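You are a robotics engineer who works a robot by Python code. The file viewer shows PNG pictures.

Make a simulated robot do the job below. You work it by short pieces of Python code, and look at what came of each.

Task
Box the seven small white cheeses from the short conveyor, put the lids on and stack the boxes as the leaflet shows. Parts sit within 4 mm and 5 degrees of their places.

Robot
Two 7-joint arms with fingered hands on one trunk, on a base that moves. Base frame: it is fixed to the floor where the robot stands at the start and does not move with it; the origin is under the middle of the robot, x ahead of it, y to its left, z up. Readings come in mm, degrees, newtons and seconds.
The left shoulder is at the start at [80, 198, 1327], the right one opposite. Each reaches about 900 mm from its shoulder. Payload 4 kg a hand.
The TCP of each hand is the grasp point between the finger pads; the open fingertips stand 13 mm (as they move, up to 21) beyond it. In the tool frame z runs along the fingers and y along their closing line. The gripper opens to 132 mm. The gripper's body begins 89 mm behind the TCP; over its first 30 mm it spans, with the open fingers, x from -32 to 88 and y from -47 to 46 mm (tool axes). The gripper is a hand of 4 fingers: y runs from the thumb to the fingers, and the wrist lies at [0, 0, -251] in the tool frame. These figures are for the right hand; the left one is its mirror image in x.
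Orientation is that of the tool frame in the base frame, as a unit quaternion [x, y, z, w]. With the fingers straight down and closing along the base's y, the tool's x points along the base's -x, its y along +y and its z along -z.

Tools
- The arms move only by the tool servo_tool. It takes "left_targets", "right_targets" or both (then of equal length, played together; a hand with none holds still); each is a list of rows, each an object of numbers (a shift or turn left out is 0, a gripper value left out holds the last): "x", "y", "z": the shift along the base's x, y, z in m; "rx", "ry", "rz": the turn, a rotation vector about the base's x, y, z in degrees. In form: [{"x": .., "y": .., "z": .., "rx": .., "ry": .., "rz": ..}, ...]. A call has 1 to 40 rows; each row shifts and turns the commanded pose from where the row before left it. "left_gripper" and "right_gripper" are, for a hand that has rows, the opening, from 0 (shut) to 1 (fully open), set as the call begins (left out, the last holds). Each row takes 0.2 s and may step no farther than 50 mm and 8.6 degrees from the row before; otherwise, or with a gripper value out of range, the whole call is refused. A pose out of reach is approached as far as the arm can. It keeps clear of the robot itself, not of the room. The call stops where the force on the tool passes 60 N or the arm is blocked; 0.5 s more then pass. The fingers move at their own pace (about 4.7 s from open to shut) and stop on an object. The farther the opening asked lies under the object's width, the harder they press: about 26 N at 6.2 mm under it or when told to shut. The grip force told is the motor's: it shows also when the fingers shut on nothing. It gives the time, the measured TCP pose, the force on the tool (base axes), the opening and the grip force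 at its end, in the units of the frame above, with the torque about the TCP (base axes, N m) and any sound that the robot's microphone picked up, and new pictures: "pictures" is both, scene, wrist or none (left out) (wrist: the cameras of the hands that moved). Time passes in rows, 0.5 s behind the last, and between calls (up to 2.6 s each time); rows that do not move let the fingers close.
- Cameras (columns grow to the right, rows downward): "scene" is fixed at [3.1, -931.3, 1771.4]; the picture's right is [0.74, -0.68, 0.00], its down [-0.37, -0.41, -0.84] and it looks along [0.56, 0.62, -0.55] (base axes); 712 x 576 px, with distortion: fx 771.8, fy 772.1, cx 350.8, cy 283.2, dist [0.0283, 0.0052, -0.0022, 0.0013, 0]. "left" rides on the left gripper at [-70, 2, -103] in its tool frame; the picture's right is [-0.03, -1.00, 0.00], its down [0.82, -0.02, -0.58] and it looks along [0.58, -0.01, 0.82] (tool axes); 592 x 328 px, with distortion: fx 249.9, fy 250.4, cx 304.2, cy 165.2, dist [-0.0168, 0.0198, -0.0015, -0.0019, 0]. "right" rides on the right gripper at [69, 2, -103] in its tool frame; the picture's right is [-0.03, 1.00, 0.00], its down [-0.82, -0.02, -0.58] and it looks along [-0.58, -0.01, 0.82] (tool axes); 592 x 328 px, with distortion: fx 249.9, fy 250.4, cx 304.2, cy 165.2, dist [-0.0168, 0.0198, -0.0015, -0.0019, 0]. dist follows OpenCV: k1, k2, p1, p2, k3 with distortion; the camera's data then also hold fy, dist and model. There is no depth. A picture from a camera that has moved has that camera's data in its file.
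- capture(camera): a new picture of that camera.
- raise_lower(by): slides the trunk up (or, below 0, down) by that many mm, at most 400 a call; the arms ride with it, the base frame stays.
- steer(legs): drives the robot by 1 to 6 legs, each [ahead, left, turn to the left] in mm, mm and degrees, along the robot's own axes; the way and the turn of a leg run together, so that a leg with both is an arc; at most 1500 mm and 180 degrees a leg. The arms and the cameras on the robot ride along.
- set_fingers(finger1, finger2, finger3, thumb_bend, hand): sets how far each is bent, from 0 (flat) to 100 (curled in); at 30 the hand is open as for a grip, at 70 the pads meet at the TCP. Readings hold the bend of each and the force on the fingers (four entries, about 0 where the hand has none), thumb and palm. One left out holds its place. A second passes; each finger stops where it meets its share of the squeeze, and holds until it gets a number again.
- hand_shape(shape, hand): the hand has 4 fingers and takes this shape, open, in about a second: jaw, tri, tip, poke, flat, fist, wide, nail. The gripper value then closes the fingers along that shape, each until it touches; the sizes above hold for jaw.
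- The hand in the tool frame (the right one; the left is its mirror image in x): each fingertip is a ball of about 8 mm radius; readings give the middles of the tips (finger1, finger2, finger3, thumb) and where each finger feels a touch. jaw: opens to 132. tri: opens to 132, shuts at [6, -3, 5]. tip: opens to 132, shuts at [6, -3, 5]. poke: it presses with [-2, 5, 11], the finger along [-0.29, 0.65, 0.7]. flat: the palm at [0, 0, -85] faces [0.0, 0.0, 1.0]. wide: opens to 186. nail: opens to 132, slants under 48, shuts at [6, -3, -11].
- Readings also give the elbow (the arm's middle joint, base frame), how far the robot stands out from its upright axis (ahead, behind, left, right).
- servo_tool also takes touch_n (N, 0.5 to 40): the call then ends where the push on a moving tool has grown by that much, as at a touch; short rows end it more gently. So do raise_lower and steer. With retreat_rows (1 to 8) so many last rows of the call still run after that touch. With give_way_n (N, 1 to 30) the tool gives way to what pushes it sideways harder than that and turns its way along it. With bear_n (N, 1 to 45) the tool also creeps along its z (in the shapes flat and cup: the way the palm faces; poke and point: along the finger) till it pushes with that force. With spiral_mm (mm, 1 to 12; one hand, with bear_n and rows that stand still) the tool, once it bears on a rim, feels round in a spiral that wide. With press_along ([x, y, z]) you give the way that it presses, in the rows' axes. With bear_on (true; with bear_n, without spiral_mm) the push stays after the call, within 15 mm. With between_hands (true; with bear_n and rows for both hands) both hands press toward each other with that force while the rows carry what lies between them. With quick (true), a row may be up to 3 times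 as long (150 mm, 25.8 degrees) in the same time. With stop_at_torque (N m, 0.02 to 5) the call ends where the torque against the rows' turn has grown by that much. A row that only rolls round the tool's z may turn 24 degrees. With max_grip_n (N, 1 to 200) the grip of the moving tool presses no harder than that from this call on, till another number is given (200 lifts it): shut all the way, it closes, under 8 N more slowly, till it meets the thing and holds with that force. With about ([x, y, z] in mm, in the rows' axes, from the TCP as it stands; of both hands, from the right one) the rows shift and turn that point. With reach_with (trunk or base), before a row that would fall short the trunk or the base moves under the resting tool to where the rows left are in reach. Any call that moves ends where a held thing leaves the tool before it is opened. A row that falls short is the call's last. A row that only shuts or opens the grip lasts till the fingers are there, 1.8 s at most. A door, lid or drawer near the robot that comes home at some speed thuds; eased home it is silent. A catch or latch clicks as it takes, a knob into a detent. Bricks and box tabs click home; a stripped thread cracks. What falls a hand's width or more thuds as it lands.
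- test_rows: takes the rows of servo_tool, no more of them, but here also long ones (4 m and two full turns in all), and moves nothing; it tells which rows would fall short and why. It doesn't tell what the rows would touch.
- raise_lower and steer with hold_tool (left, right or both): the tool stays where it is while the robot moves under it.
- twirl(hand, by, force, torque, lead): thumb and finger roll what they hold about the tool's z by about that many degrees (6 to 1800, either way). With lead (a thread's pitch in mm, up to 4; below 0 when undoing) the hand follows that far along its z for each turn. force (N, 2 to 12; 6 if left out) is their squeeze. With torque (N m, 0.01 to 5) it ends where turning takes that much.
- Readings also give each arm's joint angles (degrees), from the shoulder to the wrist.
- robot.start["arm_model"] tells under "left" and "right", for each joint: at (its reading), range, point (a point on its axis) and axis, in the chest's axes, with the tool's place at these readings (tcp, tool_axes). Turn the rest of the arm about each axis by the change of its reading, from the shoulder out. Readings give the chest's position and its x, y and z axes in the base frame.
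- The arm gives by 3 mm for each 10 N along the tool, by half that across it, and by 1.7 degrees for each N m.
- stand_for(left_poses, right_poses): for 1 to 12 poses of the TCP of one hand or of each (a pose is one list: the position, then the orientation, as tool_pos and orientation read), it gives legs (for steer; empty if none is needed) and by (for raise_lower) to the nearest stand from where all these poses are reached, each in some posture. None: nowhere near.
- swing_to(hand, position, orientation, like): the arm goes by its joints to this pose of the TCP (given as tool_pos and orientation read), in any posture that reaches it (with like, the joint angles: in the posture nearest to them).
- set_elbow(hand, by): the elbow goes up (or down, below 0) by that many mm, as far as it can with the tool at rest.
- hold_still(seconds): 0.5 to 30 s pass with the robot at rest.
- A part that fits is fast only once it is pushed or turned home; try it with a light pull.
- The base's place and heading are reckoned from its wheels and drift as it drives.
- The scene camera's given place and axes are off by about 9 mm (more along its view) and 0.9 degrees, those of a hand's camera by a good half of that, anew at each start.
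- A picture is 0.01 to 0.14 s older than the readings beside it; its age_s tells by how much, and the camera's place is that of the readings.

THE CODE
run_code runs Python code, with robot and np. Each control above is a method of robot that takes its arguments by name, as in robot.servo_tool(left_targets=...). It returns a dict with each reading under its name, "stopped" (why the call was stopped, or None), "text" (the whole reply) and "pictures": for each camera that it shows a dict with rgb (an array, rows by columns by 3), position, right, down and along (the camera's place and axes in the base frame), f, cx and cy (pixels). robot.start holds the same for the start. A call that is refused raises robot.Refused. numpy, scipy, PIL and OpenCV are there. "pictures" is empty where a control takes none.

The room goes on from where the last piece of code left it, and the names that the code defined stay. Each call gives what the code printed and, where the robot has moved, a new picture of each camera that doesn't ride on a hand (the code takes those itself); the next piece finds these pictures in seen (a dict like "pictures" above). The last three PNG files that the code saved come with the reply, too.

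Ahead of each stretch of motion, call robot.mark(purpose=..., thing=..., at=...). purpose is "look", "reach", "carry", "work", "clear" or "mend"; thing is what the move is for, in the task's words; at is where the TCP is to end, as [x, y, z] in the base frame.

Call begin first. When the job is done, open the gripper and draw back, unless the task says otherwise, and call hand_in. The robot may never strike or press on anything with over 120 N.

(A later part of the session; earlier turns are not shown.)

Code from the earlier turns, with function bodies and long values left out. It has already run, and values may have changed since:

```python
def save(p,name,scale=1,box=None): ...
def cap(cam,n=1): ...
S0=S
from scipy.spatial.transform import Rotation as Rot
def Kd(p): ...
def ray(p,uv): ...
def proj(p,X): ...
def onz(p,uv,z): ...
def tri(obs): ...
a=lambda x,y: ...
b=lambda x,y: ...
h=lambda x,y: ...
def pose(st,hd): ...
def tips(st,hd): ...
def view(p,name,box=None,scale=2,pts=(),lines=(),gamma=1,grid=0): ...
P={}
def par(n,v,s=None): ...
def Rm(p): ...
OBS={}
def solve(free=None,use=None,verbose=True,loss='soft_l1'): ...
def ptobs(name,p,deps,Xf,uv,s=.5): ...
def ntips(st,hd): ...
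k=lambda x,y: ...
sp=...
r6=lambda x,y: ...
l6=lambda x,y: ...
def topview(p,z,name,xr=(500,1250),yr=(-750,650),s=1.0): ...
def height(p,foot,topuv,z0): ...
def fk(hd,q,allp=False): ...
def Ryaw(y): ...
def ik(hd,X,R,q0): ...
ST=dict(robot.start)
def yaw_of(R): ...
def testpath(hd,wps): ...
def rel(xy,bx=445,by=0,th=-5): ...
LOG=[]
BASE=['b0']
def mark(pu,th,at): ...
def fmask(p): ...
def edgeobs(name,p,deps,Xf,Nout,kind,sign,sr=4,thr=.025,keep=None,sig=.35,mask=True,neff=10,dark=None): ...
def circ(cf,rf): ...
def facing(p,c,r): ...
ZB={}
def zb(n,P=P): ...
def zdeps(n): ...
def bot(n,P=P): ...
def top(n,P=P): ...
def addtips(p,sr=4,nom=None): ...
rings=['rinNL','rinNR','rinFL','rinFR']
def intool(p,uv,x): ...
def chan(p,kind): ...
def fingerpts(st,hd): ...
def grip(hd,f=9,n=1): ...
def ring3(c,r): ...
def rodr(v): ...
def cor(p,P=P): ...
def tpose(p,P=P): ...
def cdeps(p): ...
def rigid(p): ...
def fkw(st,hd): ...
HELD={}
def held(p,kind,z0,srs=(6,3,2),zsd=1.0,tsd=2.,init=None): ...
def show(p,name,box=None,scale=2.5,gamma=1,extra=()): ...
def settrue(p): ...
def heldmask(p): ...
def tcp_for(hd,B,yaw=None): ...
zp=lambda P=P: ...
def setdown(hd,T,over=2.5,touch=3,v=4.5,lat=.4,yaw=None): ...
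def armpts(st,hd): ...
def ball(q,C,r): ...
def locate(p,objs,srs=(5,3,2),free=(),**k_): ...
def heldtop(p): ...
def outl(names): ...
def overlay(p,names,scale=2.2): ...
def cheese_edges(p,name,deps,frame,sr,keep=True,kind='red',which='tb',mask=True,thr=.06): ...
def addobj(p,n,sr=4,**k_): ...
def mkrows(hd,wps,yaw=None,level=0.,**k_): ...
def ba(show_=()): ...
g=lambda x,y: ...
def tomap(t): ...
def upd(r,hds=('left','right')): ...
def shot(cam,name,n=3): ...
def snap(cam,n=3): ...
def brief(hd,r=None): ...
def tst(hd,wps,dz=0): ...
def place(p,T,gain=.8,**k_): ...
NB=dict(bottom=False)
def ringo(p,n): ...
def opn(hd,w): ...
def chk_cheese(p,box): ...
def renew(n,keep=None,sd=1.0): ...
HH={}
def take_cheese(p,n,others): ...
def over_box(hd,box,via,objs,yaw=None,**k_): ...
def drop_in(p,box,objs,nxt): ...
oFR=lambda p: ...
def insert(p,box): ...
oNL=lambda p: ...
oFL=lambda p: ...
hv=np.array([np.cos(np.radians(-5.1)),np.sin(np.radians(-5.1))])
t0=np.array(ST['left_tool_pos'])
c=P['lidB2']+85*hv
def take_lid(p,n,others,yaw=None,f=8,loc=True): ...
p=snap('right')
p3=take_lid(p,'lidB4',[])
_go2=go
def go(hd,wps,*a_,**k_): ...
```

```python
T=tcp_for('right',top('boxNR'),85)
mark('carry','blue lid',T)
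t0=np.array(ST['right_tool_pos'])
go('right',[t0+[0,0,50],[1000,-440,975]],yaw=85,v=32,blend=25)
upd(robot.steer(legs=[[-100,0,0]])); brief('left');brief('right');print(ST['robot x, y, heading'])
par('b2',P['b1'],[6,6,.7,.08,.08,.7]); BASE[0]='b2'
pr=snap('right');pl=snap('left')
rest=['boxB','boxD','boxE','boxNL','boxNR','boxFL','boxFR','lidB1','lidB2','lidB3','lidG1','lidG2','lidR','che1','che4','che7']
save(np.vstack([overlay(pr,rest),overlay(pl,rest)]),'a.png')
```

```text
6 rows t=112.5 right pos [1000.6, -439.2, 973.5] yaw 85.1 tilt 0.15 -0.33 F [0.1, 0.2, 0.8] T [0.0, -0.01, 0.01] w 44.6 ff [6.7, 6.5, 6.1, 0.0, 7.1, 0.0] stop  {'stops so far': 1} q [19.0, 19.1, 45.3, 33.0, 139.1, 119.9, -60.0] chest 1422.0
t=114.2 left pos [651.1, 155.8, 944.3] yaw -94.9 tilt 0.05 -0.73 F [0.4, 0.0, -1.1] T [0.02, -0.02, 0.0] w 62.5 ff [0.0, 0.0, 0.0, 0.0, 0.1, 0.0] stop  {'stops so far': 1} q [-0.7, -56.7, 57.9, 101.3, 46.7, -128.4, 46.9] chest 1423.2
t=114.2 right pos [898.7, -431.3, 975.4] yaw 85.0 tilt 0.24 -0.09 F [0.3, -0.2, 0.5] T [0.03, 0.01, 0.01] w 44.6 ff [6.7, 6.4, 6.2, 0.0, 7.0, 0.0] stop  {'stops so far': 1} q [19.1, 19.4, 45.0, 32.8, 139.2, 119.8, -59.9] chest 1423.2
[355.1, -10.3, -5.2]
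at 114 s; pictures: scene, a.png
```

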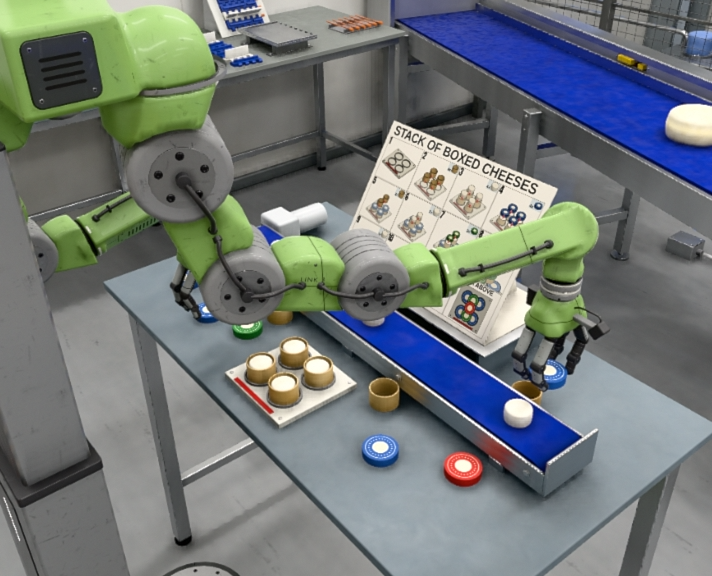

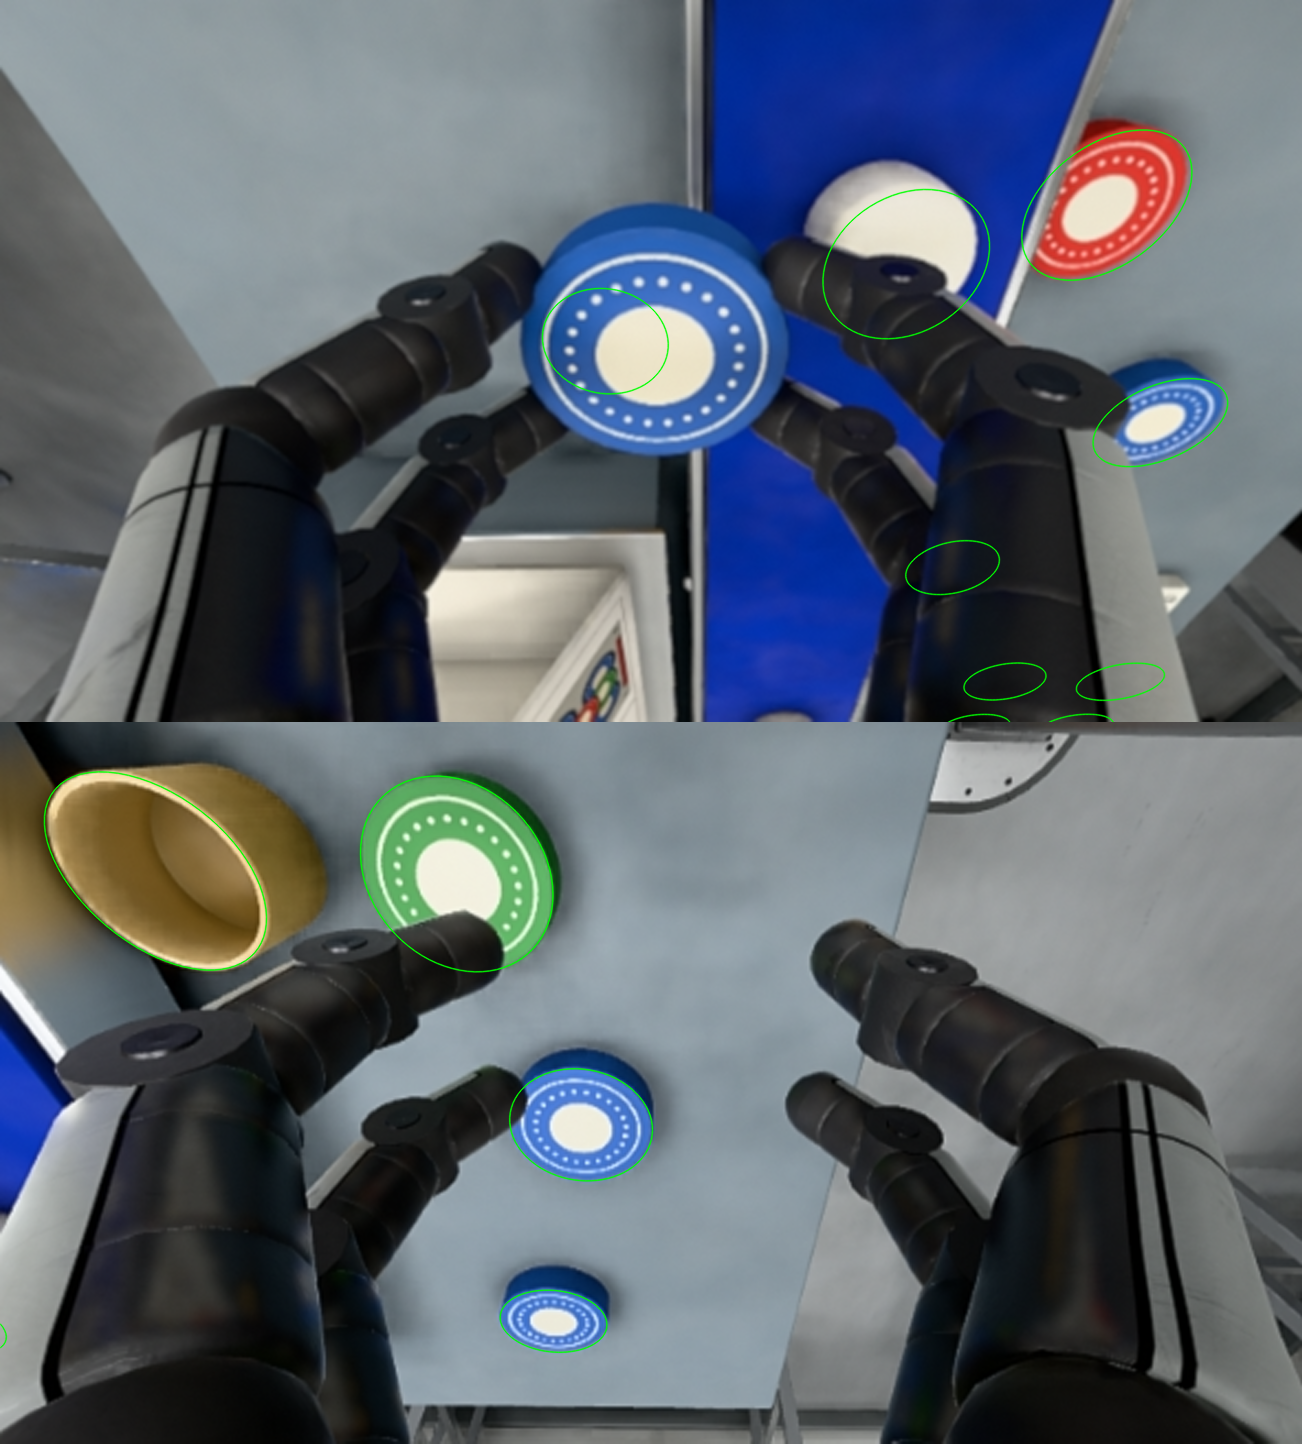

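```python
print(P['che7'])
heldmask(pr); renew('che7'); P['che7']=onz(cor(pr),g(895,250),P['zc'][0])[:2]; par('che7',P['che7'],5)
for sr in (5,3,2):
    for n in ('lidR','lidB3'): addobj(pr,n,min(sr,3),parts='w',bottom=False)
    addobj(pr,'che7',sr)
    for n in ('boxB','lidG1','lidB2','lidB1'): addobj(pl,n,min(sr,3))
    solve(['b2',pr['pe'],pl['pe'],'che7'],verbose=False)
for k_ in [k_ for k_ in OBS if ':inbox' in k_]: OBS.pop(k_)
ba(['b1','b2','left','right','che7','boxNL','boxNR','boxFL','boxFR',*rings,'hl','rl','rw','hb','hp','zt','hc'])
print(onz(cor(S0),sp['che7'],P['zc'][0]))
held(pr,'lid',.3,tsd=1.5); HH['right']=HELD['right'][1].copy()
settrue(pr); T=tcp_for('right',top('boxNR'),85)
go('right',[[760,-250,970],T+[15,-20,35],T+[0,0,9]],yaw=85,blend=[50,20],v=40,level=.5)
oNR=lambda p:[('boxNR',NB),('boxFR',NB),('boxNL',NB),ringo(p,'rinNR'),ringo(p,'rinFR')]
p=snap('right'); held(p,'lid',.3,srs=(3,2),tsd=1.5,init=HH['right']); heldmask(p); locate(p,oNR(p))
print('target',tcp_for('right',top('boxNR')))
show(p,'a.png')
```

```text
[ 831.7 -428. ]
b1 [-4.32 -1.34  0.03 -0.03 -0.01  0.1 ] +- [0.28 0.29 0.28 0.03 0.04 0.04]
b2 [-4.58 -1.32  0.45  0.   -0.02  0.05] +- [0.62 0.6  0.48 0.06 0.07 0.08]
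boxFL [713.11 -12.36] +- [0.24 0.26]
boxFR [707.78 -86.83] +- [0.23 0.24]
boxNL [639.65  -7.  ] +- [0.22 0.24]
boxNR [632.55 -80.4 ] +- [0.22 0.23]
che7 [ 831.68 -428.32] +- [0.47 0.45]
hb [33.38] +- [0.06]
hc [27.] +- [0.34]
hl [14.7] +- [0.06]
hp [11.9] +- [0.11]
left [ 2.87  6.86  6.35 -0.53 -0.14 -0.04] +- [0.19 0.16 0.26 0.04 0.05 0.05]
right [ 3.65 -2.75  1.97  0.19  0.31 -0.17] +- [0.17 0.15 0.25 0.04 0.04 0.04]
rinFL [712.91 -12.68] +- [0.23 0.24]
rinFR [706.74 -86.3 ] +- [0.23 0.23]
rinNL [639.24  -6.51] +- [0.21 0.24]
rinNR [633.1  -80.13] +- [0.21 0.23]
rl [29.38] +- [0.04]
rw [13.19] +- [0.02]
zt [851.24] +- [0.3]
{'S_boxA': 1.06, 'S_boxB': 1.48, 'S_boxE': 1.66, 'R1:rinFR.of': 1.04, 'R3:rinFR.on': 1.06, 'R7:rinFR.of': 1.18, 'R7:rinFL.of': 1.26, 'R24:boxNR.o': 1.06, 'L25:boxNR.o': 1.04, 'L26:boxNR.o': 1.11, 'L27:boxNR.o': 1.5}
[ 828.4 -429.7  938.4]
held [ 0.91 -0.06  0.3  -0.3  -0.74] {'R31:h.w': 0.09}
14 rows t=117.8 right pos [636.4, -79.3, 918.6] yaw 85.1 tilt -0.01 -0.16 F [-0.5, 0.3, 0.3] T [-0.04, -0.03, 0.0] w 44.2 ff [7.0, 6.0, 6.1, 0.0, 7.0, 0.1] stop  {'stops so far': 1} q [-36.5, -44.2, 55.6, 90.2, 134.7, 127.0, -8.7] chest 1421.2
held [ 0.92  0.03  0.41 -0.11  0.39] {'R32:h.w': 0.22, 'R32:h.o': 0.65, 'R32:h.b': 0.46}
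peR32 [ 0.19 -0.98 -0.44 -0.11 -0.05  0.05] +- [0.11 0.09 0.13 0.09 0.09 0.06]
{'R32:boxFR.o': 0.35, 'R32:boxFR.i': 0.23, 'R32:boxNL.o': 0.27, 'R32:boxNL.i': 0.24, 'R32:rinNR.on': 0.14, 'R32:rinFR.on': 0.27}
true tcp [636.7 -79.7 919.4] dev [ 955.5 -143.9  995.6]
target [632.7 -79.4 911.6]
at 118 s; pictures: scene, a.png
```

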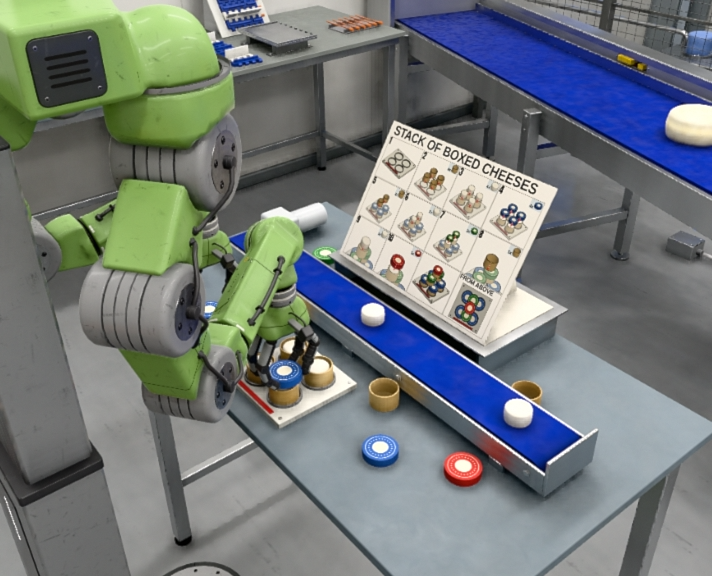

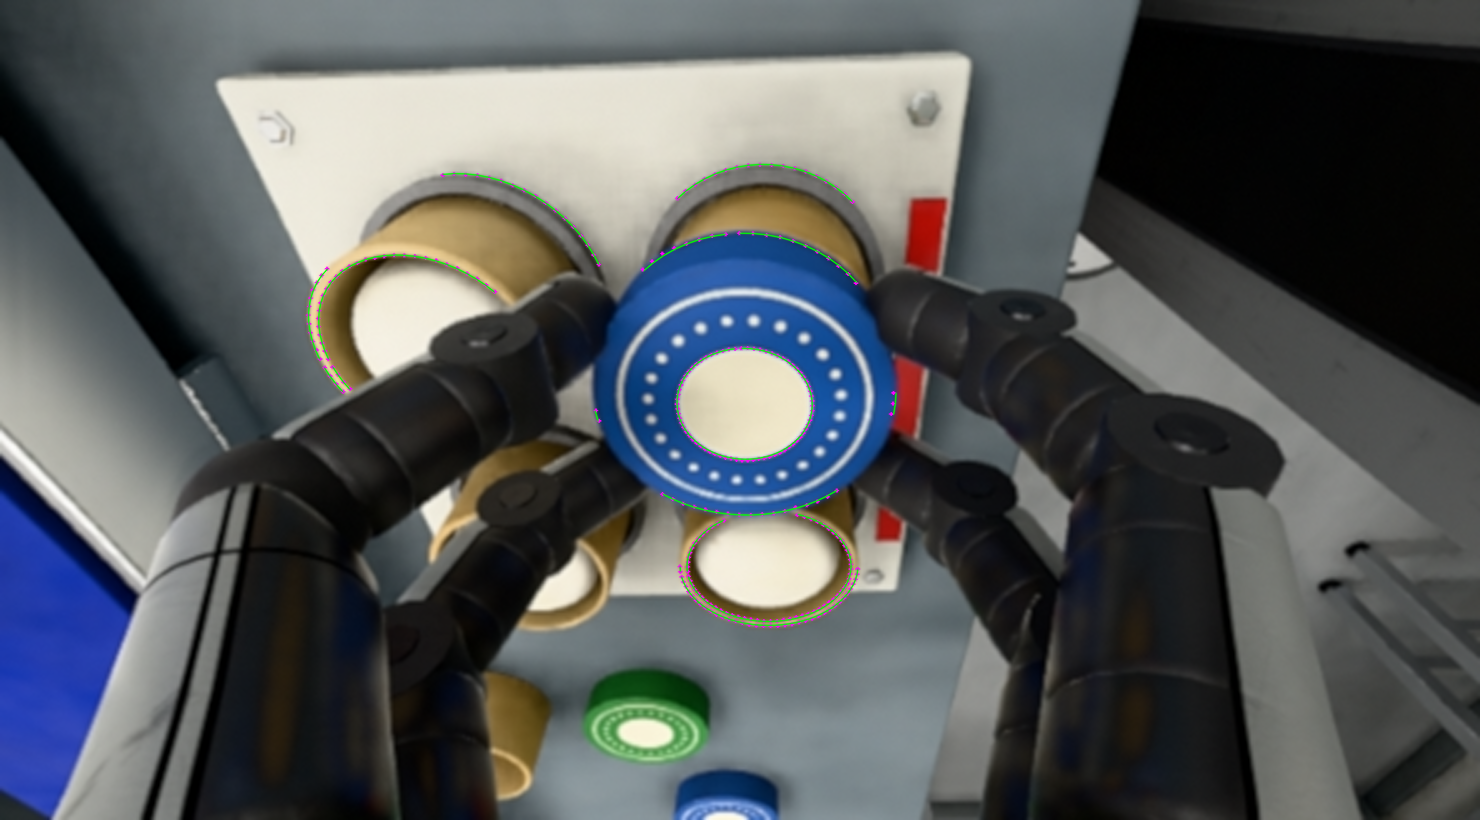

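```python
def lid_on(p,box,objs,touch=4):
    hd=p['cam']; T=tcp_for(hd,top(box)); settrue(p); t=np.array(ST[hd+'_tool_pos'])
    if np.linalg.norm((T-t)[:2])>2.0:
        go(hd,[T+[0,0,3]],v=5,v0=5,v1=3,acc=3)
        p=snap(hd); heldmask(p); locate(p,objs(p)); settrue(p); t=np.array(ST[hd+'_tool_pos']); print('left over',T-t)
        assert np.linalg.norm((T-t)[:2])<2
    T2=T.copy(); T2[:2]=t[:2]+.85*(T-t)[:2]
    r=go(hd,[[*T2[:2],min(T[2]+2.5,t[2]-1)],T2-[0,0,16]],v=4,v0=3,v1=1.5,acc=1,blend=1,kw=dict(touch_n=touch))
    p=snap(hd); held(p,'lid',HH[hd][2],srs=(4,2),tsd=2,init=HH[hd]); heldmask(p); locate(p,objs(p)); print('lid top vs box top',heldtop(p)-top(box))
    return p
p=lid_on(p,'boxNR',oNR)
print(LOG[-1]['text'][-600:])
show(p,'a.png'); s=snap('scene'); view(s,'b.png',(220,320,360,430),7)
```

```text
2 rows t=118.5 right pos [632.0, -80.8, 913.1] yaw 85.1 tilt 0.07 -0.25 F [-0.6, 0.0, 0.2] T [0.02, 0.06, -0.01] w 44.2 ff [7.1, 6.0, 6.2, 0.0, 7.0, 0.0] stop  {'stops so far': 1} q [-36.8, -44.3, 54.4, 90.7, 135.5, 125.7, -7.6] chest 1421.2
peR33 [ 0.89 -0.71 -0.16 -0.06 -0.05  0.05] +- [0.11 0.08 0.12 0.08 0.09 0.06]
{'R33:boxFR.o': 0.4, 'R33:boxFR.i': 0.32, 'R33:boxNL.o': 0.21, 'R33:boxNL.i': 0.26, 'R33:rinNR.on': 0.17, 'R33:rinFR.on': 0.21}
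true tcp [633.  -80.4 913.9] dev [ 955.8 -144.9  994.8]
left over [-0.3  1.  -2.2]
6 rows t=120.3 right pos [630.2, -79.3, 898.3] yaw 85.1 tilt -0.01 -0.16 F [0.4, -0.1, -0.3] T [-0.02, -0.02, -0.01] w 44.2 ff [7.8, 6.5, 6.9, 0.0, 7.3, 0.0] stop stopped in row 6 (right hand): the force on the tool changed by as much as was asked; the commanded pose now l {'stops so far': 1} q [-37.2, -43.1, 51.9, 90.2, 137.3, 122.7, -5.4] chest 1421.1
held [ 1.16  0.18 -0.1  -0.62  0.24] {'R34:h.w': 0.15, 'R34:h.o': 0.67, 'R34:h.b': 0.56}
peR34 [ 1.   -0.4   0.87 -0.07 -0.06  0.1 ] +- [0.09 0.07 0.12 0.07 0.09 0.06]
{'R34:boxFR.o': 0.59, 'R34:boxFR.i': 0.33, 'R34:boxNL.o': 0.22, 'R34:boxNL.i': 0.25, 'R34:rinNR.on': 0.24, 'R34:rinFR.on': 0.25}
true tcp [631.9 -79.3 899.8] dev [ 955.  -144.6  999. ]
lid top vs box top [-0.9  0.   3.4]

right_joint angles: [-37.2, -43.1, 51.9, 90.2, 137.3, 122.7, -5.4]
right_elbow: [373.5, -239.4, 1138.7]
right joints allow a turn about the tool's z of: [180.0, -170.0]
trunk travel left (down, up): [-832.0, 8.0]
robot x, y, heading: [358.9, -8.5, -4.9]
stands out: [355.0, 275.0, 275.0, 349.0]
chest position: [359.0, -8.2, 1421.1]
chest axes: [[0.9961, -0.088, -0.0006], [0.088, 0.9961, -0.0002], [0.0006, 0.0002, 1.0]]
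stops so far: 1
stopped in row 6 (right hand): the force on the tool changed by as much as was asked; the commanded pose now lies on the row's line, as far along as the tool got
at 120 s; pictures: scene, a.png, b.png
```

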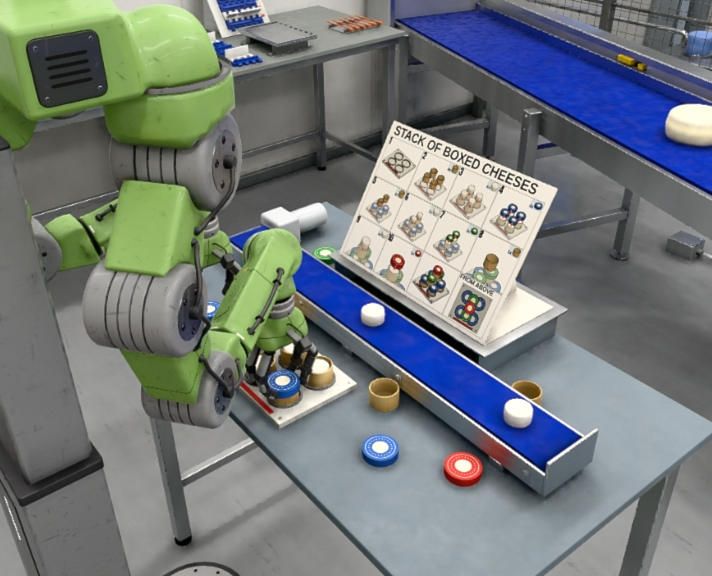

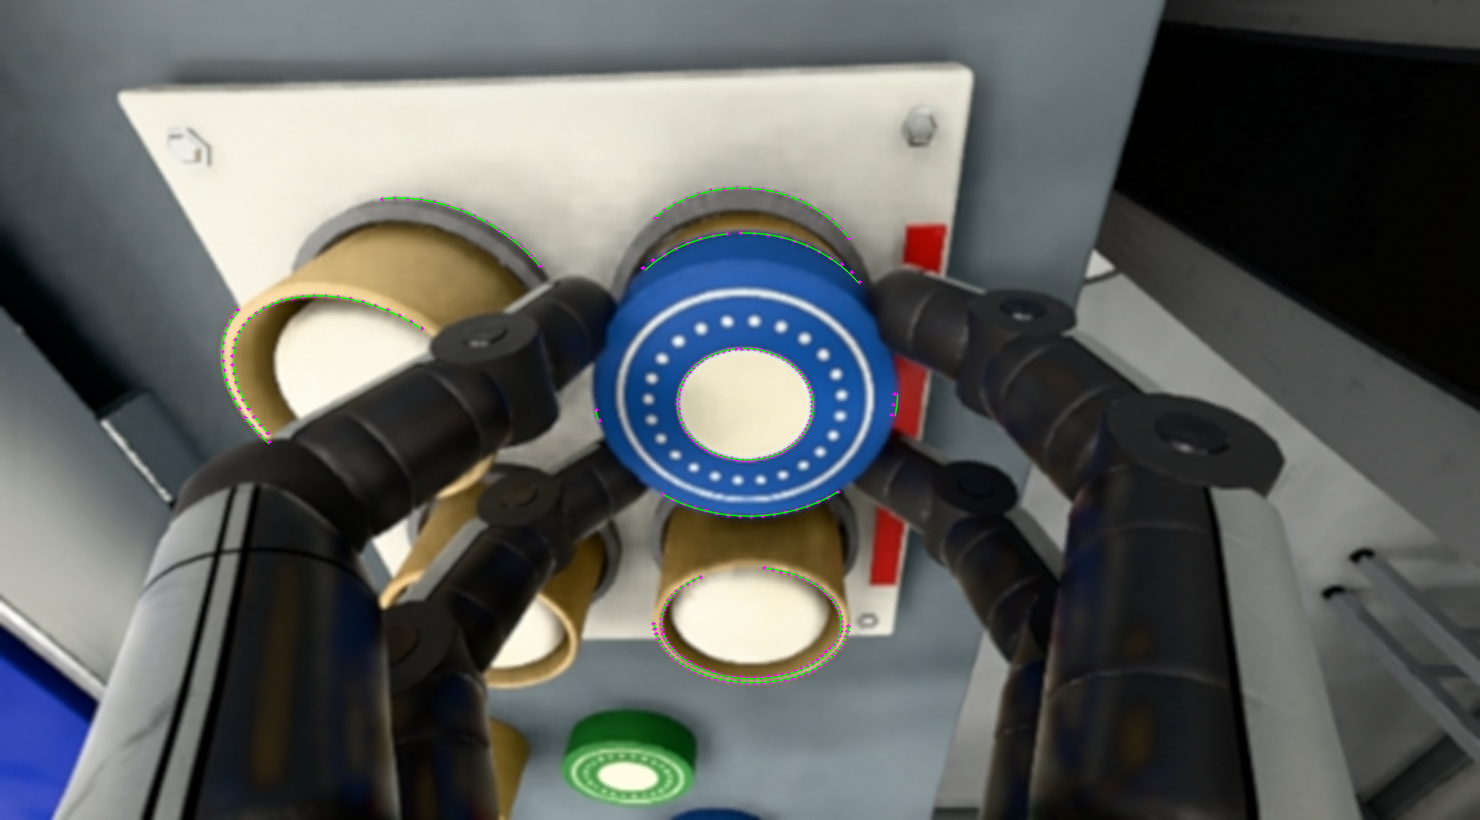

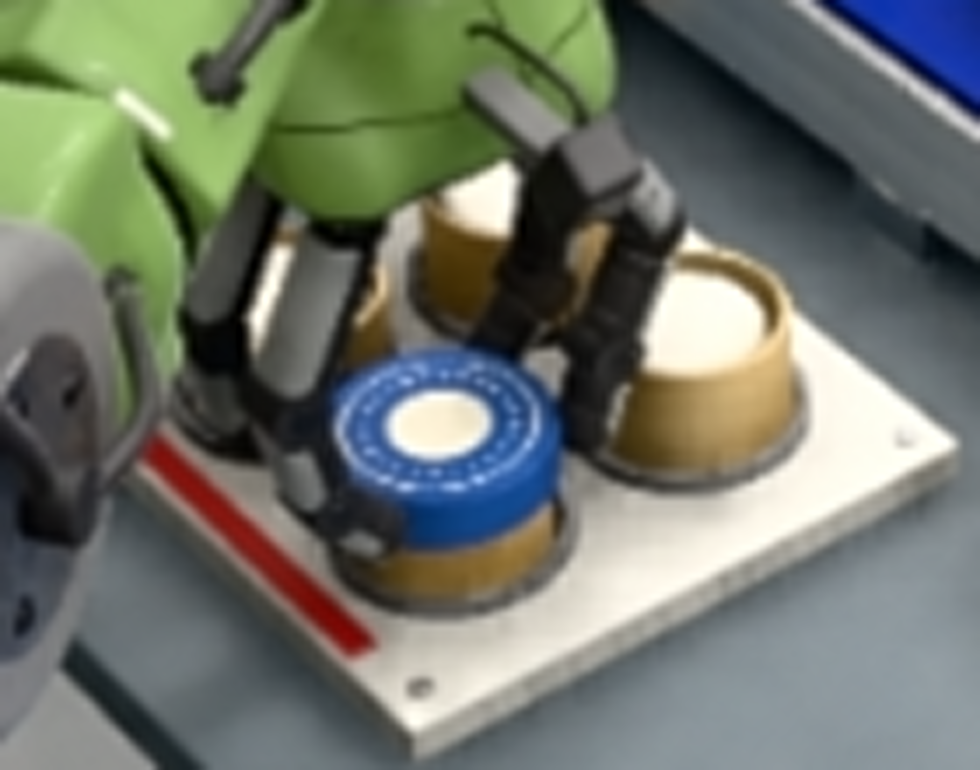

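```python
settrue(p); t=np.array(ST['right_tool_pos'])
mark('work','blue lid',t)
r=upd(robot.servo_tool(right_targets=[dict(x=0.)]*3,bear_n=12)); brief('right')
p=snap('right'); held(p,'lid',0,srs=(4,2),tsd=2,init=HH['right']); heldmask(p); locate(p,oNR(p)); print('lid top vs box top',heldtop(p)-top('boxNR'))
print(r['text'][-400:])
```

```text
t=121.1 right pos [630.3, -78.2, 899.1] yaw 85.1 tilt 0.32 -0.01 F [0.9, -1.3, 11.1] T [-0.07, 0.01, -0.02] w 46.0 ff [9.0, 7.6, 7.6, 0.0, 9.2, 0.0] stop  {'right_mean force': [-0.36, -0.26, 8.36], 'stops so far': 1} q [-37.1, -42.8, 51.4, 90.2, 137.7, 122.0, -5.1] chest 1422.1
held [ 1.06  0.29 -1.49 -0.9   0.44] {'R35:h.w': 0.16, 'R35:h.o': 0.68, 'R35:h.b': 0.58}
peR35 [ 1.11 -1.15 -1.33 -0.14 -0.04  0.11] +- [0.09 0.07 0.12 0.08 0.08 0.06]
{'R35:boxFR.o': 0.69, 'R35:boxFR.i': 0.38, 'R35:boxNL.o': 0.22, 'R35:boxNL.i': 0.23, 'R35:rinNR.on': 0.26, 'R35:rinFR.on': 0.23}
true tcp [631.8 -79.3 898.3] dev [ 954.9 -144.7  997.4]
lid top vs box top [-1.2  0.   3.2]
, 51.4, 90.2, 137.7, 122.0, -5.1]
right_elbow: [374.5, -242.7, 1138.6]
right joints allow a turn about the tool's z of: [180.0, -170.0]
trunk travel left (down, up): [-832.0, 8.0]
robot x, y, heading: [358.9, -8.5, -4.9]
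stands out: [354.0, 275.0, 275.0, 349.0]
chest position: [356.6, -8.3, 1422.1]
chest axes: [[0.9961, -0.088, 0.0005], [0.088, 0.9961, 0.0], [-0.0005, 0.0001, 1.0]]
stops so far: 1
at 121 s; pictures: scene
```

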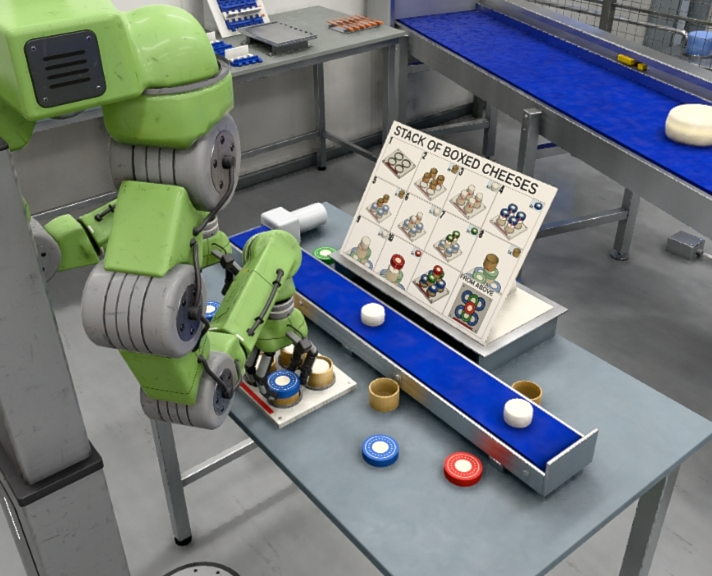

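```python
par('tl',3.1,.5)
def seat_lid(p,name,box):
    par(name,heldtop(p)[:2],1.); ZB[name]=(ZB[box][0]+['hb','tl','hl'],lambda P,box=box:zb(box,P)+P['hb'][0]+P['tl'][0]-P['hl'][0])
seat_lid(p,'lidNR','boxNR'); c=P['lidB3']
mark('clear','blue lid',[*c,897])
r=upd(robot.servo_tool(right_targets=[dict(z=.002),dict(z=0.)],right_gripper=55/132)); brief('right')
p=snap('right'); locate(p,['lidNR',('boxFR',NB),('boxNL',NB),ringo(p,'rinNR'),ringo(p,'rinFR')],free=['lidNR','tl']); A1=show(p,None,scale=2)
settrue(p); t0=np.array(ST['right_tool_pos'])
mark('reach','blue lid',[*c,866])
print(ST['right_fingertips'])
save(A1,'a.png')
```

```text
t=122.0 right pos [630.6, -80.7, 895.7] yaw 85.1 tilt 0.07 -0.25 F [0.2, -0.1, -1.2] T [0.02, 0.0, 0.0] w 51.3 ff [0.0, 0.0, 0.0, 0.0, 0.0, 0.0] stop  {'stops so far': 1} q [-37.1, -42.8, 51.1, 90.0, 137.8, 121.8, -5.0] chest 1421.8
peR36 [ 1.31  0.14 -0.92 -0.04 -0.03  0.09] +- [0.09 0.07 0.11 0.07 0.08 0.06]
lidNR [630.87 -81.09] +- [0.11 0.14]
tl [2.98] +- [0.19]
{'R36:lidNR.o': 0.49, 'R36:lidNR.w': 0.25, 'R36:lidNR.b': 0.74, 'R36:boxFR.o': 0.82, 'R36:boxFR.i': 0.39, 'R36:boxNL.o': 0.24, 'R36:boxNL.i': 0.26, 'R36:rinNR.on': 0.29, 'R36:rinFR.on': 0.38}
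true tcp [631.2 -80.  895.4] dev [ 954.3 -145.3  994.6]
[[18.6, 33.7, 4.9], [-17.4, 31.8, 5.4], [-18.0, -31.9, 5.3], [17.8, -34.6, 5.0]]
at 122 s; pictures: scene, a.png
```

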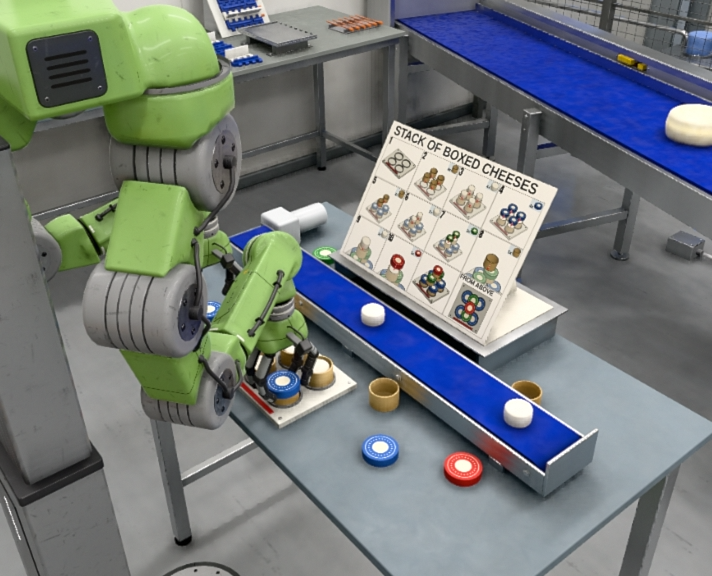

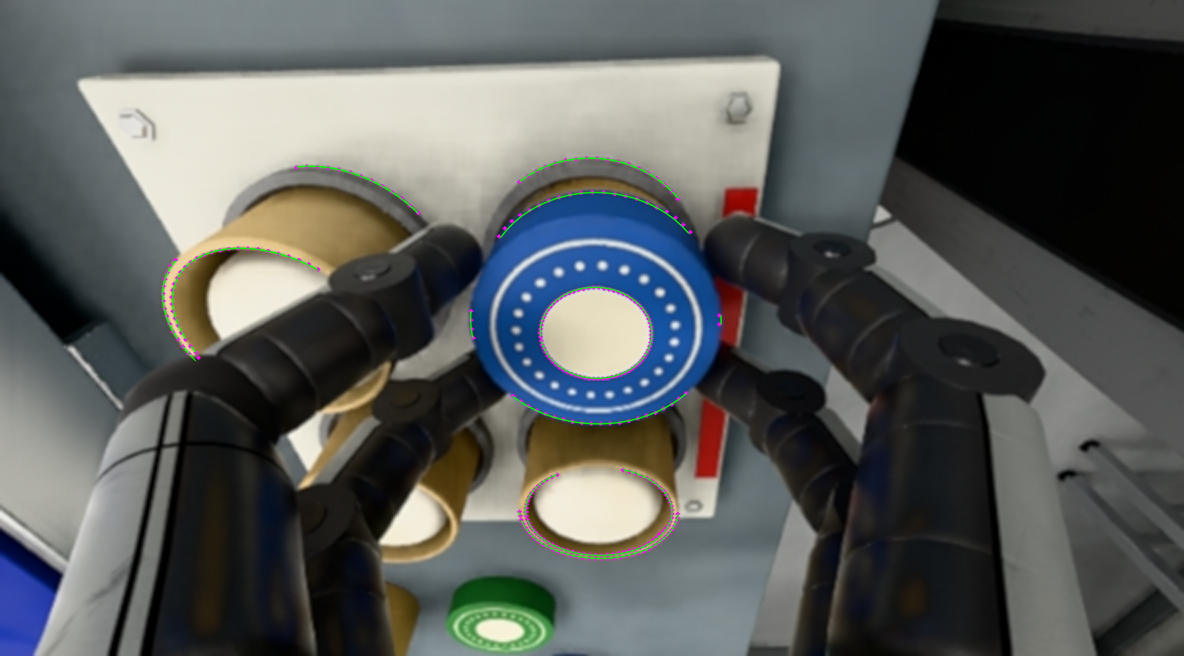

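```python
go('right',[t0+[0,0,36],[660,-220,925],[*c,912],[*c,895]],yaw=85,w=63,pre=1,blend=[12,40,8],v=36)
p=snap('right'); p3=take_lid(p,'lidB3',['boxD',ringo(p,'rinFR'),ringo(p,'rinNR')])
def lid_over(hd,box,col,via,objs,yaw=None,lift=60,**k_):
    t0=np.array(ST[hd+'_tool_pos']); T=tcp_for(hd,top(box),yaw)
    mark('carry',col+' lid',T-[0,0,11.5])
    d=(np.array(via[-1][:2]) if via else t0[:2])-T[:2]; d/=np.linalg.norm(d)
    go(hd,[t0+[0,0,lift],*via,T+np.r_[d*18,28],T+[0,0,8]],yaw=yaw,blend=25,v=36,**k_)
    p=snap(hd); held(p,'lid',HH[hd][2],srs=(3,2),tsd=1.5,zsd=.5,init=HH[hd]); heldmask(p); locate(p,objs(p))
    print('target',tcp_for(hd,top(box))); return p
oFR=lambda p:[('boxFL',NB),ringo(p,'rinNR'),ringo(p,'rinFR'),'lidG1',('boxB',dict(parts='i')),('lidNR',dict(parts='wo',bottom=False))]
p=lid_over('right','boxFR','blue',[],oFR,yaw=85)
save(np.vstack([show(p3,None,scale=2),show(p,None,scale=2)]),'a.png')
```

```text
11 rows t=125.2 right pos [658.1, -253.5, 919.4] yaw 85.1 tilt 0.01 0.32 F [0.4, 0.5, -0.8] T [0.0, 0.02, 0.02] w 62.5 ff [0.0, 0.1, 0.1, 0.1, 0.0, 0.0] stop stopped in row 10 (right hand): the arm was blocked (arm near the robot's body); the commanded pose is now the {'stops so far': 2} q [4.7, -47.2, 57.0, 91.5, 135.6, 126.7, -49.6] chest 1419.6
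Traceback (most recent call last):
  File "code52", line 2, in <module>
    go('right',[t0+[0,0,36],[660,-220,925],[*c,912],[*c,895]],yaw=85,w=63,pre=1,blend=[12,40,8],v=36)
    ~~^^^^^^^^^^^^^^^^^^^^^^^^^^^^^^^^^^^^^^^^^^^^^^^^^^^^^^^^^^^^^^^^^^^^^^^^^^^^^^^^^^^^^^^^^^^^^^^
  File "code46", line 5, in go
    if r['stopped'] and 'as much as was asked' not in r['stopped']: raise RuntimeError(r['stopped'])
                                                                    ^^^^^^^^^^^^^^^^^^^^^^^^^^^^^^^^
RuntimeError: stopped in row 10 (right hand): the arm was blocked (arm near the robot's body); the commanded pose is now the measured one
at 125 s; pictures: scene
```

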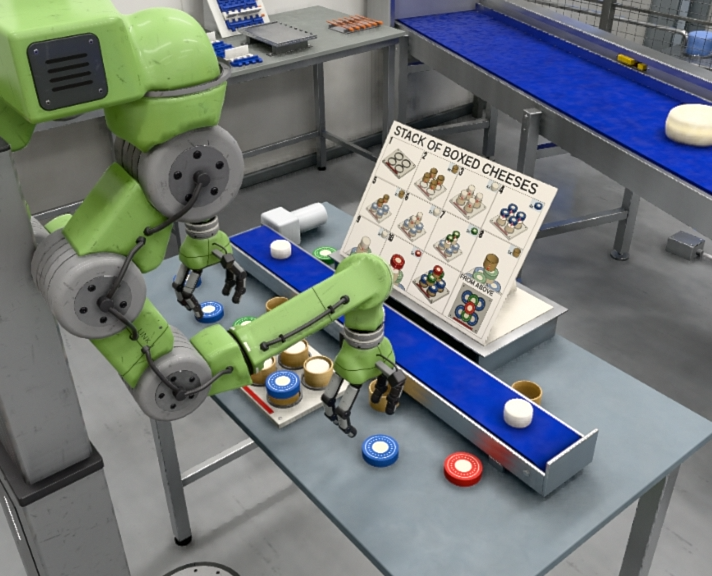

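```python
print(ST['right_elbow'],ST['left_elbow'])
mark('reach','blue lid',[*c,866])
r=upd(robot.set_elbow(hand='right',by=-35)); brief('right'); print(ST['right_elbow'],fk('right',ST['right_joint angles'],True)[2][2:4])
print(tst('right',[[*c,895,85],[*c,865,85]]),tst('right',[[c[0]-25,c[1],895,85],[c[0]-25,c[1],865,85]]))
```

```text
[363.4, -202.3, 1147.0] [352.8, 192.0, 1165.0]
t=126.0 right pos [658.4, -253.6, 919.2] yaw 85.1 tilt 0.01 0.32 F [-0.7, -0.4, 0.2] T [-0.02, -0.05, 0.01] w 62.5 ff [0.1, 0.0, 0.0, 0.1, 0.1, 0.1] stop  {'stops so far': 2} q [4.7, -47.1, 57.0, 91.5, 135.6, 126.6, -49.5] chest 1419.6
[363.4, -202.3, 1147.0] [[ -44.8 -187.6 -114.2]
 [  19.5 -192.9 -273.4]]
every row is in reach every row is in reach
at 126 s; pictures: scene
```

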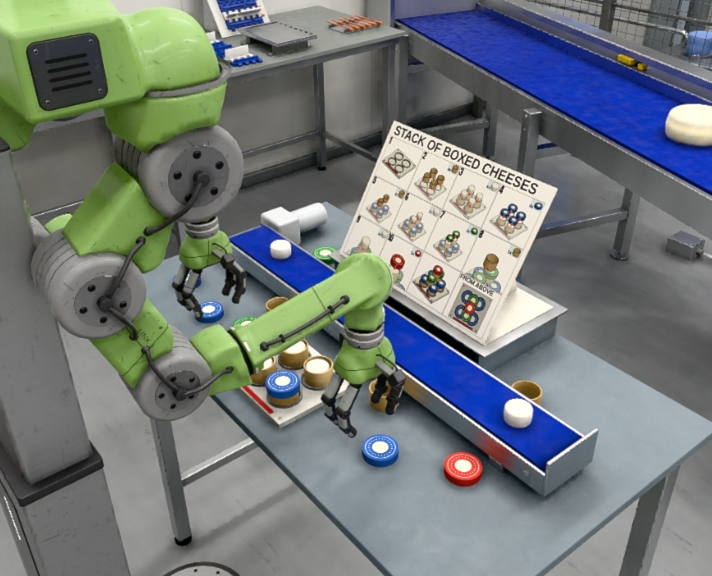

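```python
print(r['text'])
s=snap('scene'); q=cor(s)
ch=np.array(ST['chest position'])+P['b2'][:3]; AX=np.array(ST['chest axes']); print(AX)
Rb=Rot.from_euler('z',ST['robot x, y, heading'][2],degrees=True)
pts=ch+Rb.apply(fk('right',ST['right_joint angles'],True)[2])
ls=[proj(q,pts)]
for x,y in ((-70,-75),(-70,-100),(-100,-75)):
    ls.append(proj(q,ch+Rb.apply([[x,y,-700],[x,y,-100]])))
view(s,'a.png',(0,0,420,576),2.4,pts=proj(q,pts),lines=ls,grid=50)
print([ (np.round(l['right_joint angles'][:4]),l['stopped'] and l['stopped'][:40]) for l in LOG if l['right_joint angles'][1]<-30 and l['right_joint angles'][0]>-15][:8])
```

```text
clock: 126.0
left_tool_pos: [658.5, 157.5, 941.4]
left_orientation: [0.737, 0.676, -0.004, 0.004]
left_force: [-0.4, -0.6, 0.0]
left_torque: [0.0, 0.01, 0.01]
left_grip_width: 62.5
left_gripper_force: 0.0
left_shape: jaw
left_bend: [51.0, 51.0, 51.0, 51.0]
left_finger forces: [0.0, 0.0, 0.0, 0.0, 0.1, 0.0]
left_fingertips: [[-18.1, 41.1, 5.1], [18.4, 39.3, 4.6], [17.9, -38.3, 5.0], [-19.5, -39.3, 5.5]]
left_joint angles: [-0.7, -58.0, 59.8, 100.5, 46.5, -128.0, 46.6]
left_elbow: [352.8, 192.0, 1165.0]
right_tool_pos: [662.8, -252.2, 918.8]
right_orientation: [-0.676, 0.737, 0.002, 0.002]
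right_force: [-0.7, -0.4, 0.2]
right_torque: [-0.02, -0.05, 0.01]
right_grip_width: 62.5
right_gripper_force: 0.1
right_shape: jaw
right_bend: [51.0, 51.0, 51.0, 50.0]
right_finger forces: [0.1, 0.0, 0.0, 0.1, 0.1, 0.1]
right_fingertips: [[17.8, 38.7, 4.3], [-18.4, 38.7, 4.7], [-17.5, -38.6, 4.9], [18.0, -38.5, 4.3]]
right_joint angles: [4.7, -47.1, 57.0, 91.5, 135.6, 126.6, -49.5]
right_elbow: [363.4, -202.3, 1147.0]
trunk travel left (down, up): [-829.0, 11.0]
robot x, y, heading: [358.9, -8.5, -4.9]
stands out: [399.0, 275.0, 275.0, 311.0]
chest position: [356.5, -9.2, 1419.6]
chest axes: [[0.9961, -0.088, -0.0003], [0.088, 0.9961, 0.0], [0.0003, 0.0, 1.0]]
stops so far: 2
[[ 1.  -0.1 -0. ]
 [ 0.1  1.   0. ]
 [ 0.   0.   1. ]]
[(array([ -9., -34.,  68.,  75.]), None), (array([ -8., -34.,  67.,  75.]), None), (array([ -8., -34.,  67.,  75.]), 'stopped in row 5 (left hand): the force '), (array([ -8., -35.,  69.,  74.]), None), (array([ -9., -32.,  61.,  74.]), None), (array([ -9., -32.,  61.,  75.]), None), (array([ 12., -31.,  67.,  72.]), None), (array([  5., -47.,  57.,  92.]), 'stopped in row 10 (right hand): the arm ')]
at 126 s; pictures: a.png
```

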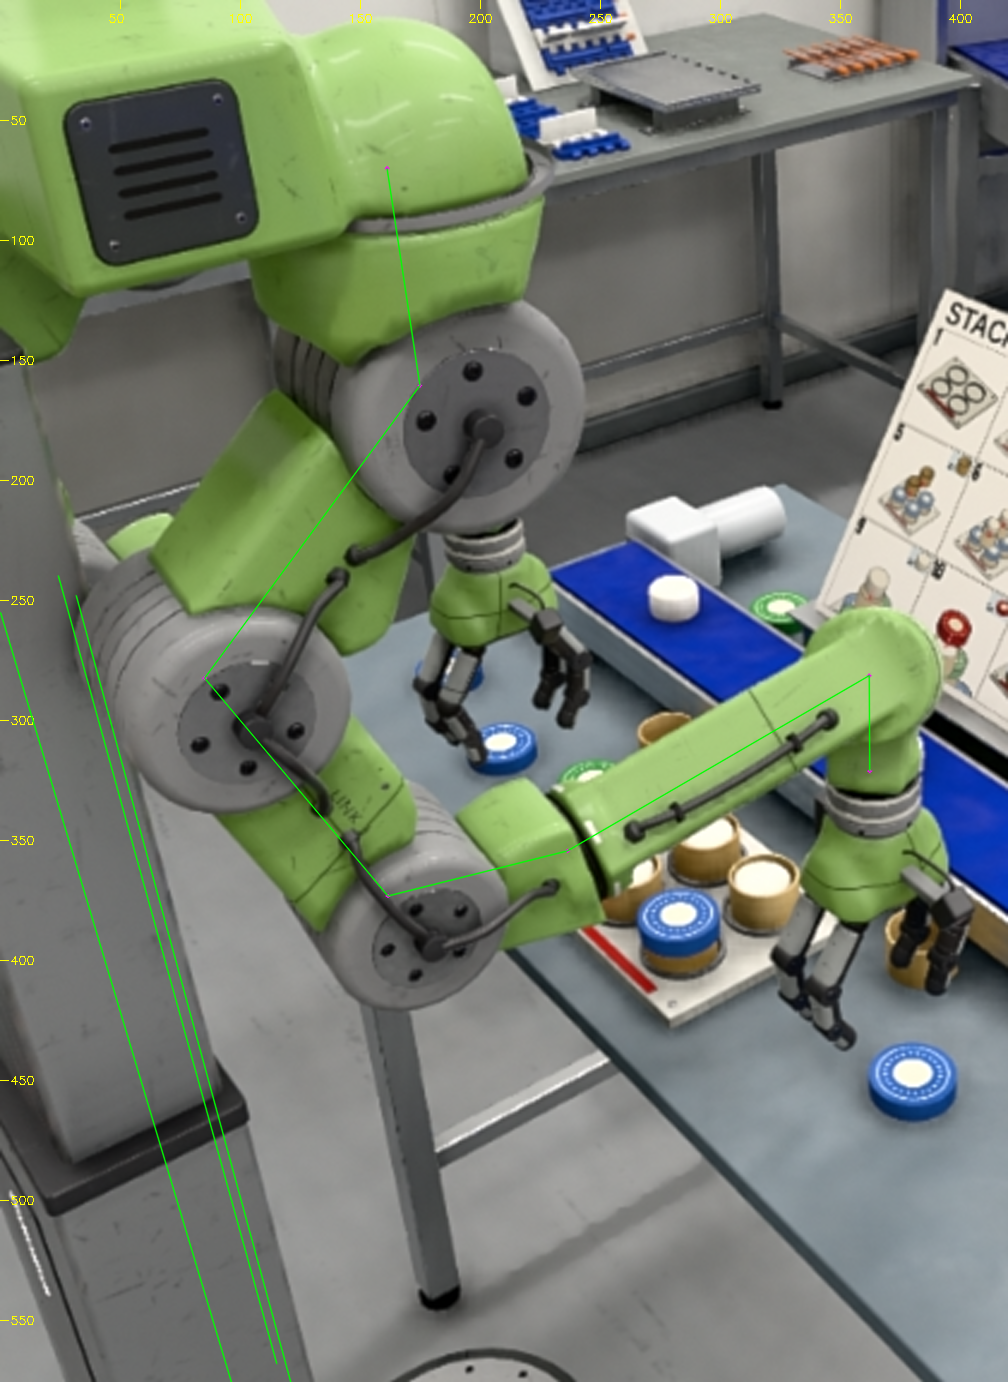

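```python
go('right',[[c[0]+4,c[1]+8,900],[*c,893]],yaw=85,v=10,blend=8,level=.6)
p=snap('right'); locate(p,['lidB3','boxD',ringo(p,'rinFR'),ringo(p,'rinNR')],free=['lidB3']); show(p,'a.png',scale=2)
```

```text
5 rows t=127.5 right pos [663.2, -264.6, 911.6] yaw 85.1 tilt 0.01 0.32 F [-0.5, -0.5, 0.3] T [0.0, -0.01, 0.02] w 62.5 ff [0.1, 0.0, 0.0, 0.0, 0.0, 0.1] stop stopped in row 4 (right hand): the arm was blocked (arm near the robot's body); the commanded pose is now the  {'stops so far': 3} q [7.1, -44.1, 53.9, 91.7, 135.3, 127.0, -52.2] chest 1416.3
Traceback (most recent call last):
  File "code55", line 2, in <module>
    go('right',[[c[0]+4,c[1]+8,900],[*c,893]],yaw=85,v=10,blend=8,level=.6)
    ~~^^^^^^^^^^^^^^^^^^^^^^^^^^^^^^^^^^^^^^^^^^^^^^^^^^^^^^^^^^^^^^^^^^^^^
  File "code46", line 5, in go
    if r['stopped'] and 'as much as was asked' not in r['stopped']: raise RuntimeError(r['stopped'])
                                                                    ^^^^^^^^^^^^^^^^^^^^^^^^^^^^^^^^
RuntimeError: stopped in row 4 (right hand): the arm was blocked (arm near the robot's body); the commanded pose is now the measured one
at 128 s; pictures: scene
```

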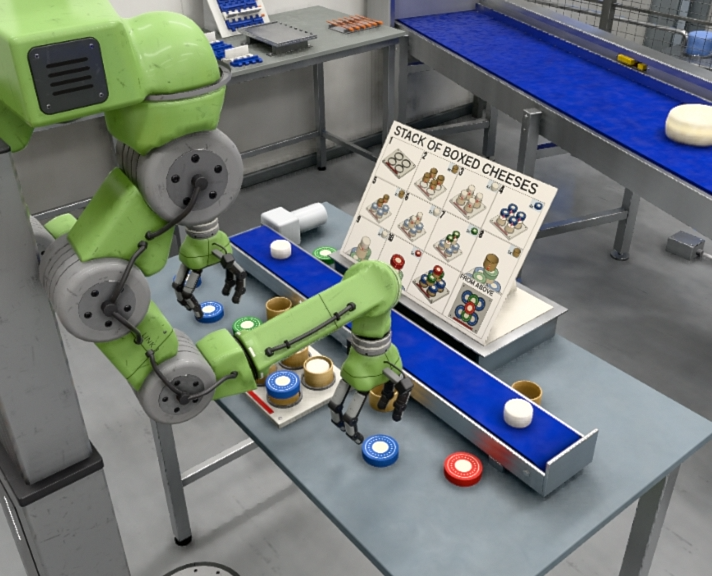

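```python
mark('mend','blue lid',ST['right_tool_pos'])
upd(robot.steer(legs=[[-100,0,0]],hold_tool='both')); brief('left');brief('right');print(ST['robot x, y, heading'])
par('b3',P['b2'],[6,6,.7,.08,.08,.7]); BASE[0]='b3'
pr=snap('right');pl=snap('left')
rest=[n for n in rest if n!='boxNR']+['lidNR']
save(np.vstack([overlay(pr,rest),overlay(pl,rest)]),'a.png')
```

```text
t=130.3 left pos [655.7, 154.3, 942.8] yaw -95.3 tilt -0.28 -0.72 F [0.0, 0.8, 1.0] T [0.04, -0.04, -0.02] w 62.5 ff [0.0, 0.0, 0.0, 0.0, 0.0, 0.0] stop  {'stops so far': 3} q [-0.5, -39.8, 66.4, 77.8, 48.8, -131.5, 48.7] chest 1415.5
t=130.3 right pos [664.0, -265.5, 910.7] yaw 84.9 tilt -0.06 0.41 F [-0.2, -0.3, -0.2] T [-0.03, 0.02, -0.03] w 62.5 ff [0.0, 0.0, 0.0, 0.0, 0.0, 0.0] stop  {'stops so far': 3} q [5.0, -22.9, 51.8, 73.6, 134.4, 128.5, -51.1] chest 1415.5
[259.0, -0.9, -5.2]
at 130 s; pictures: scene, a.png
```

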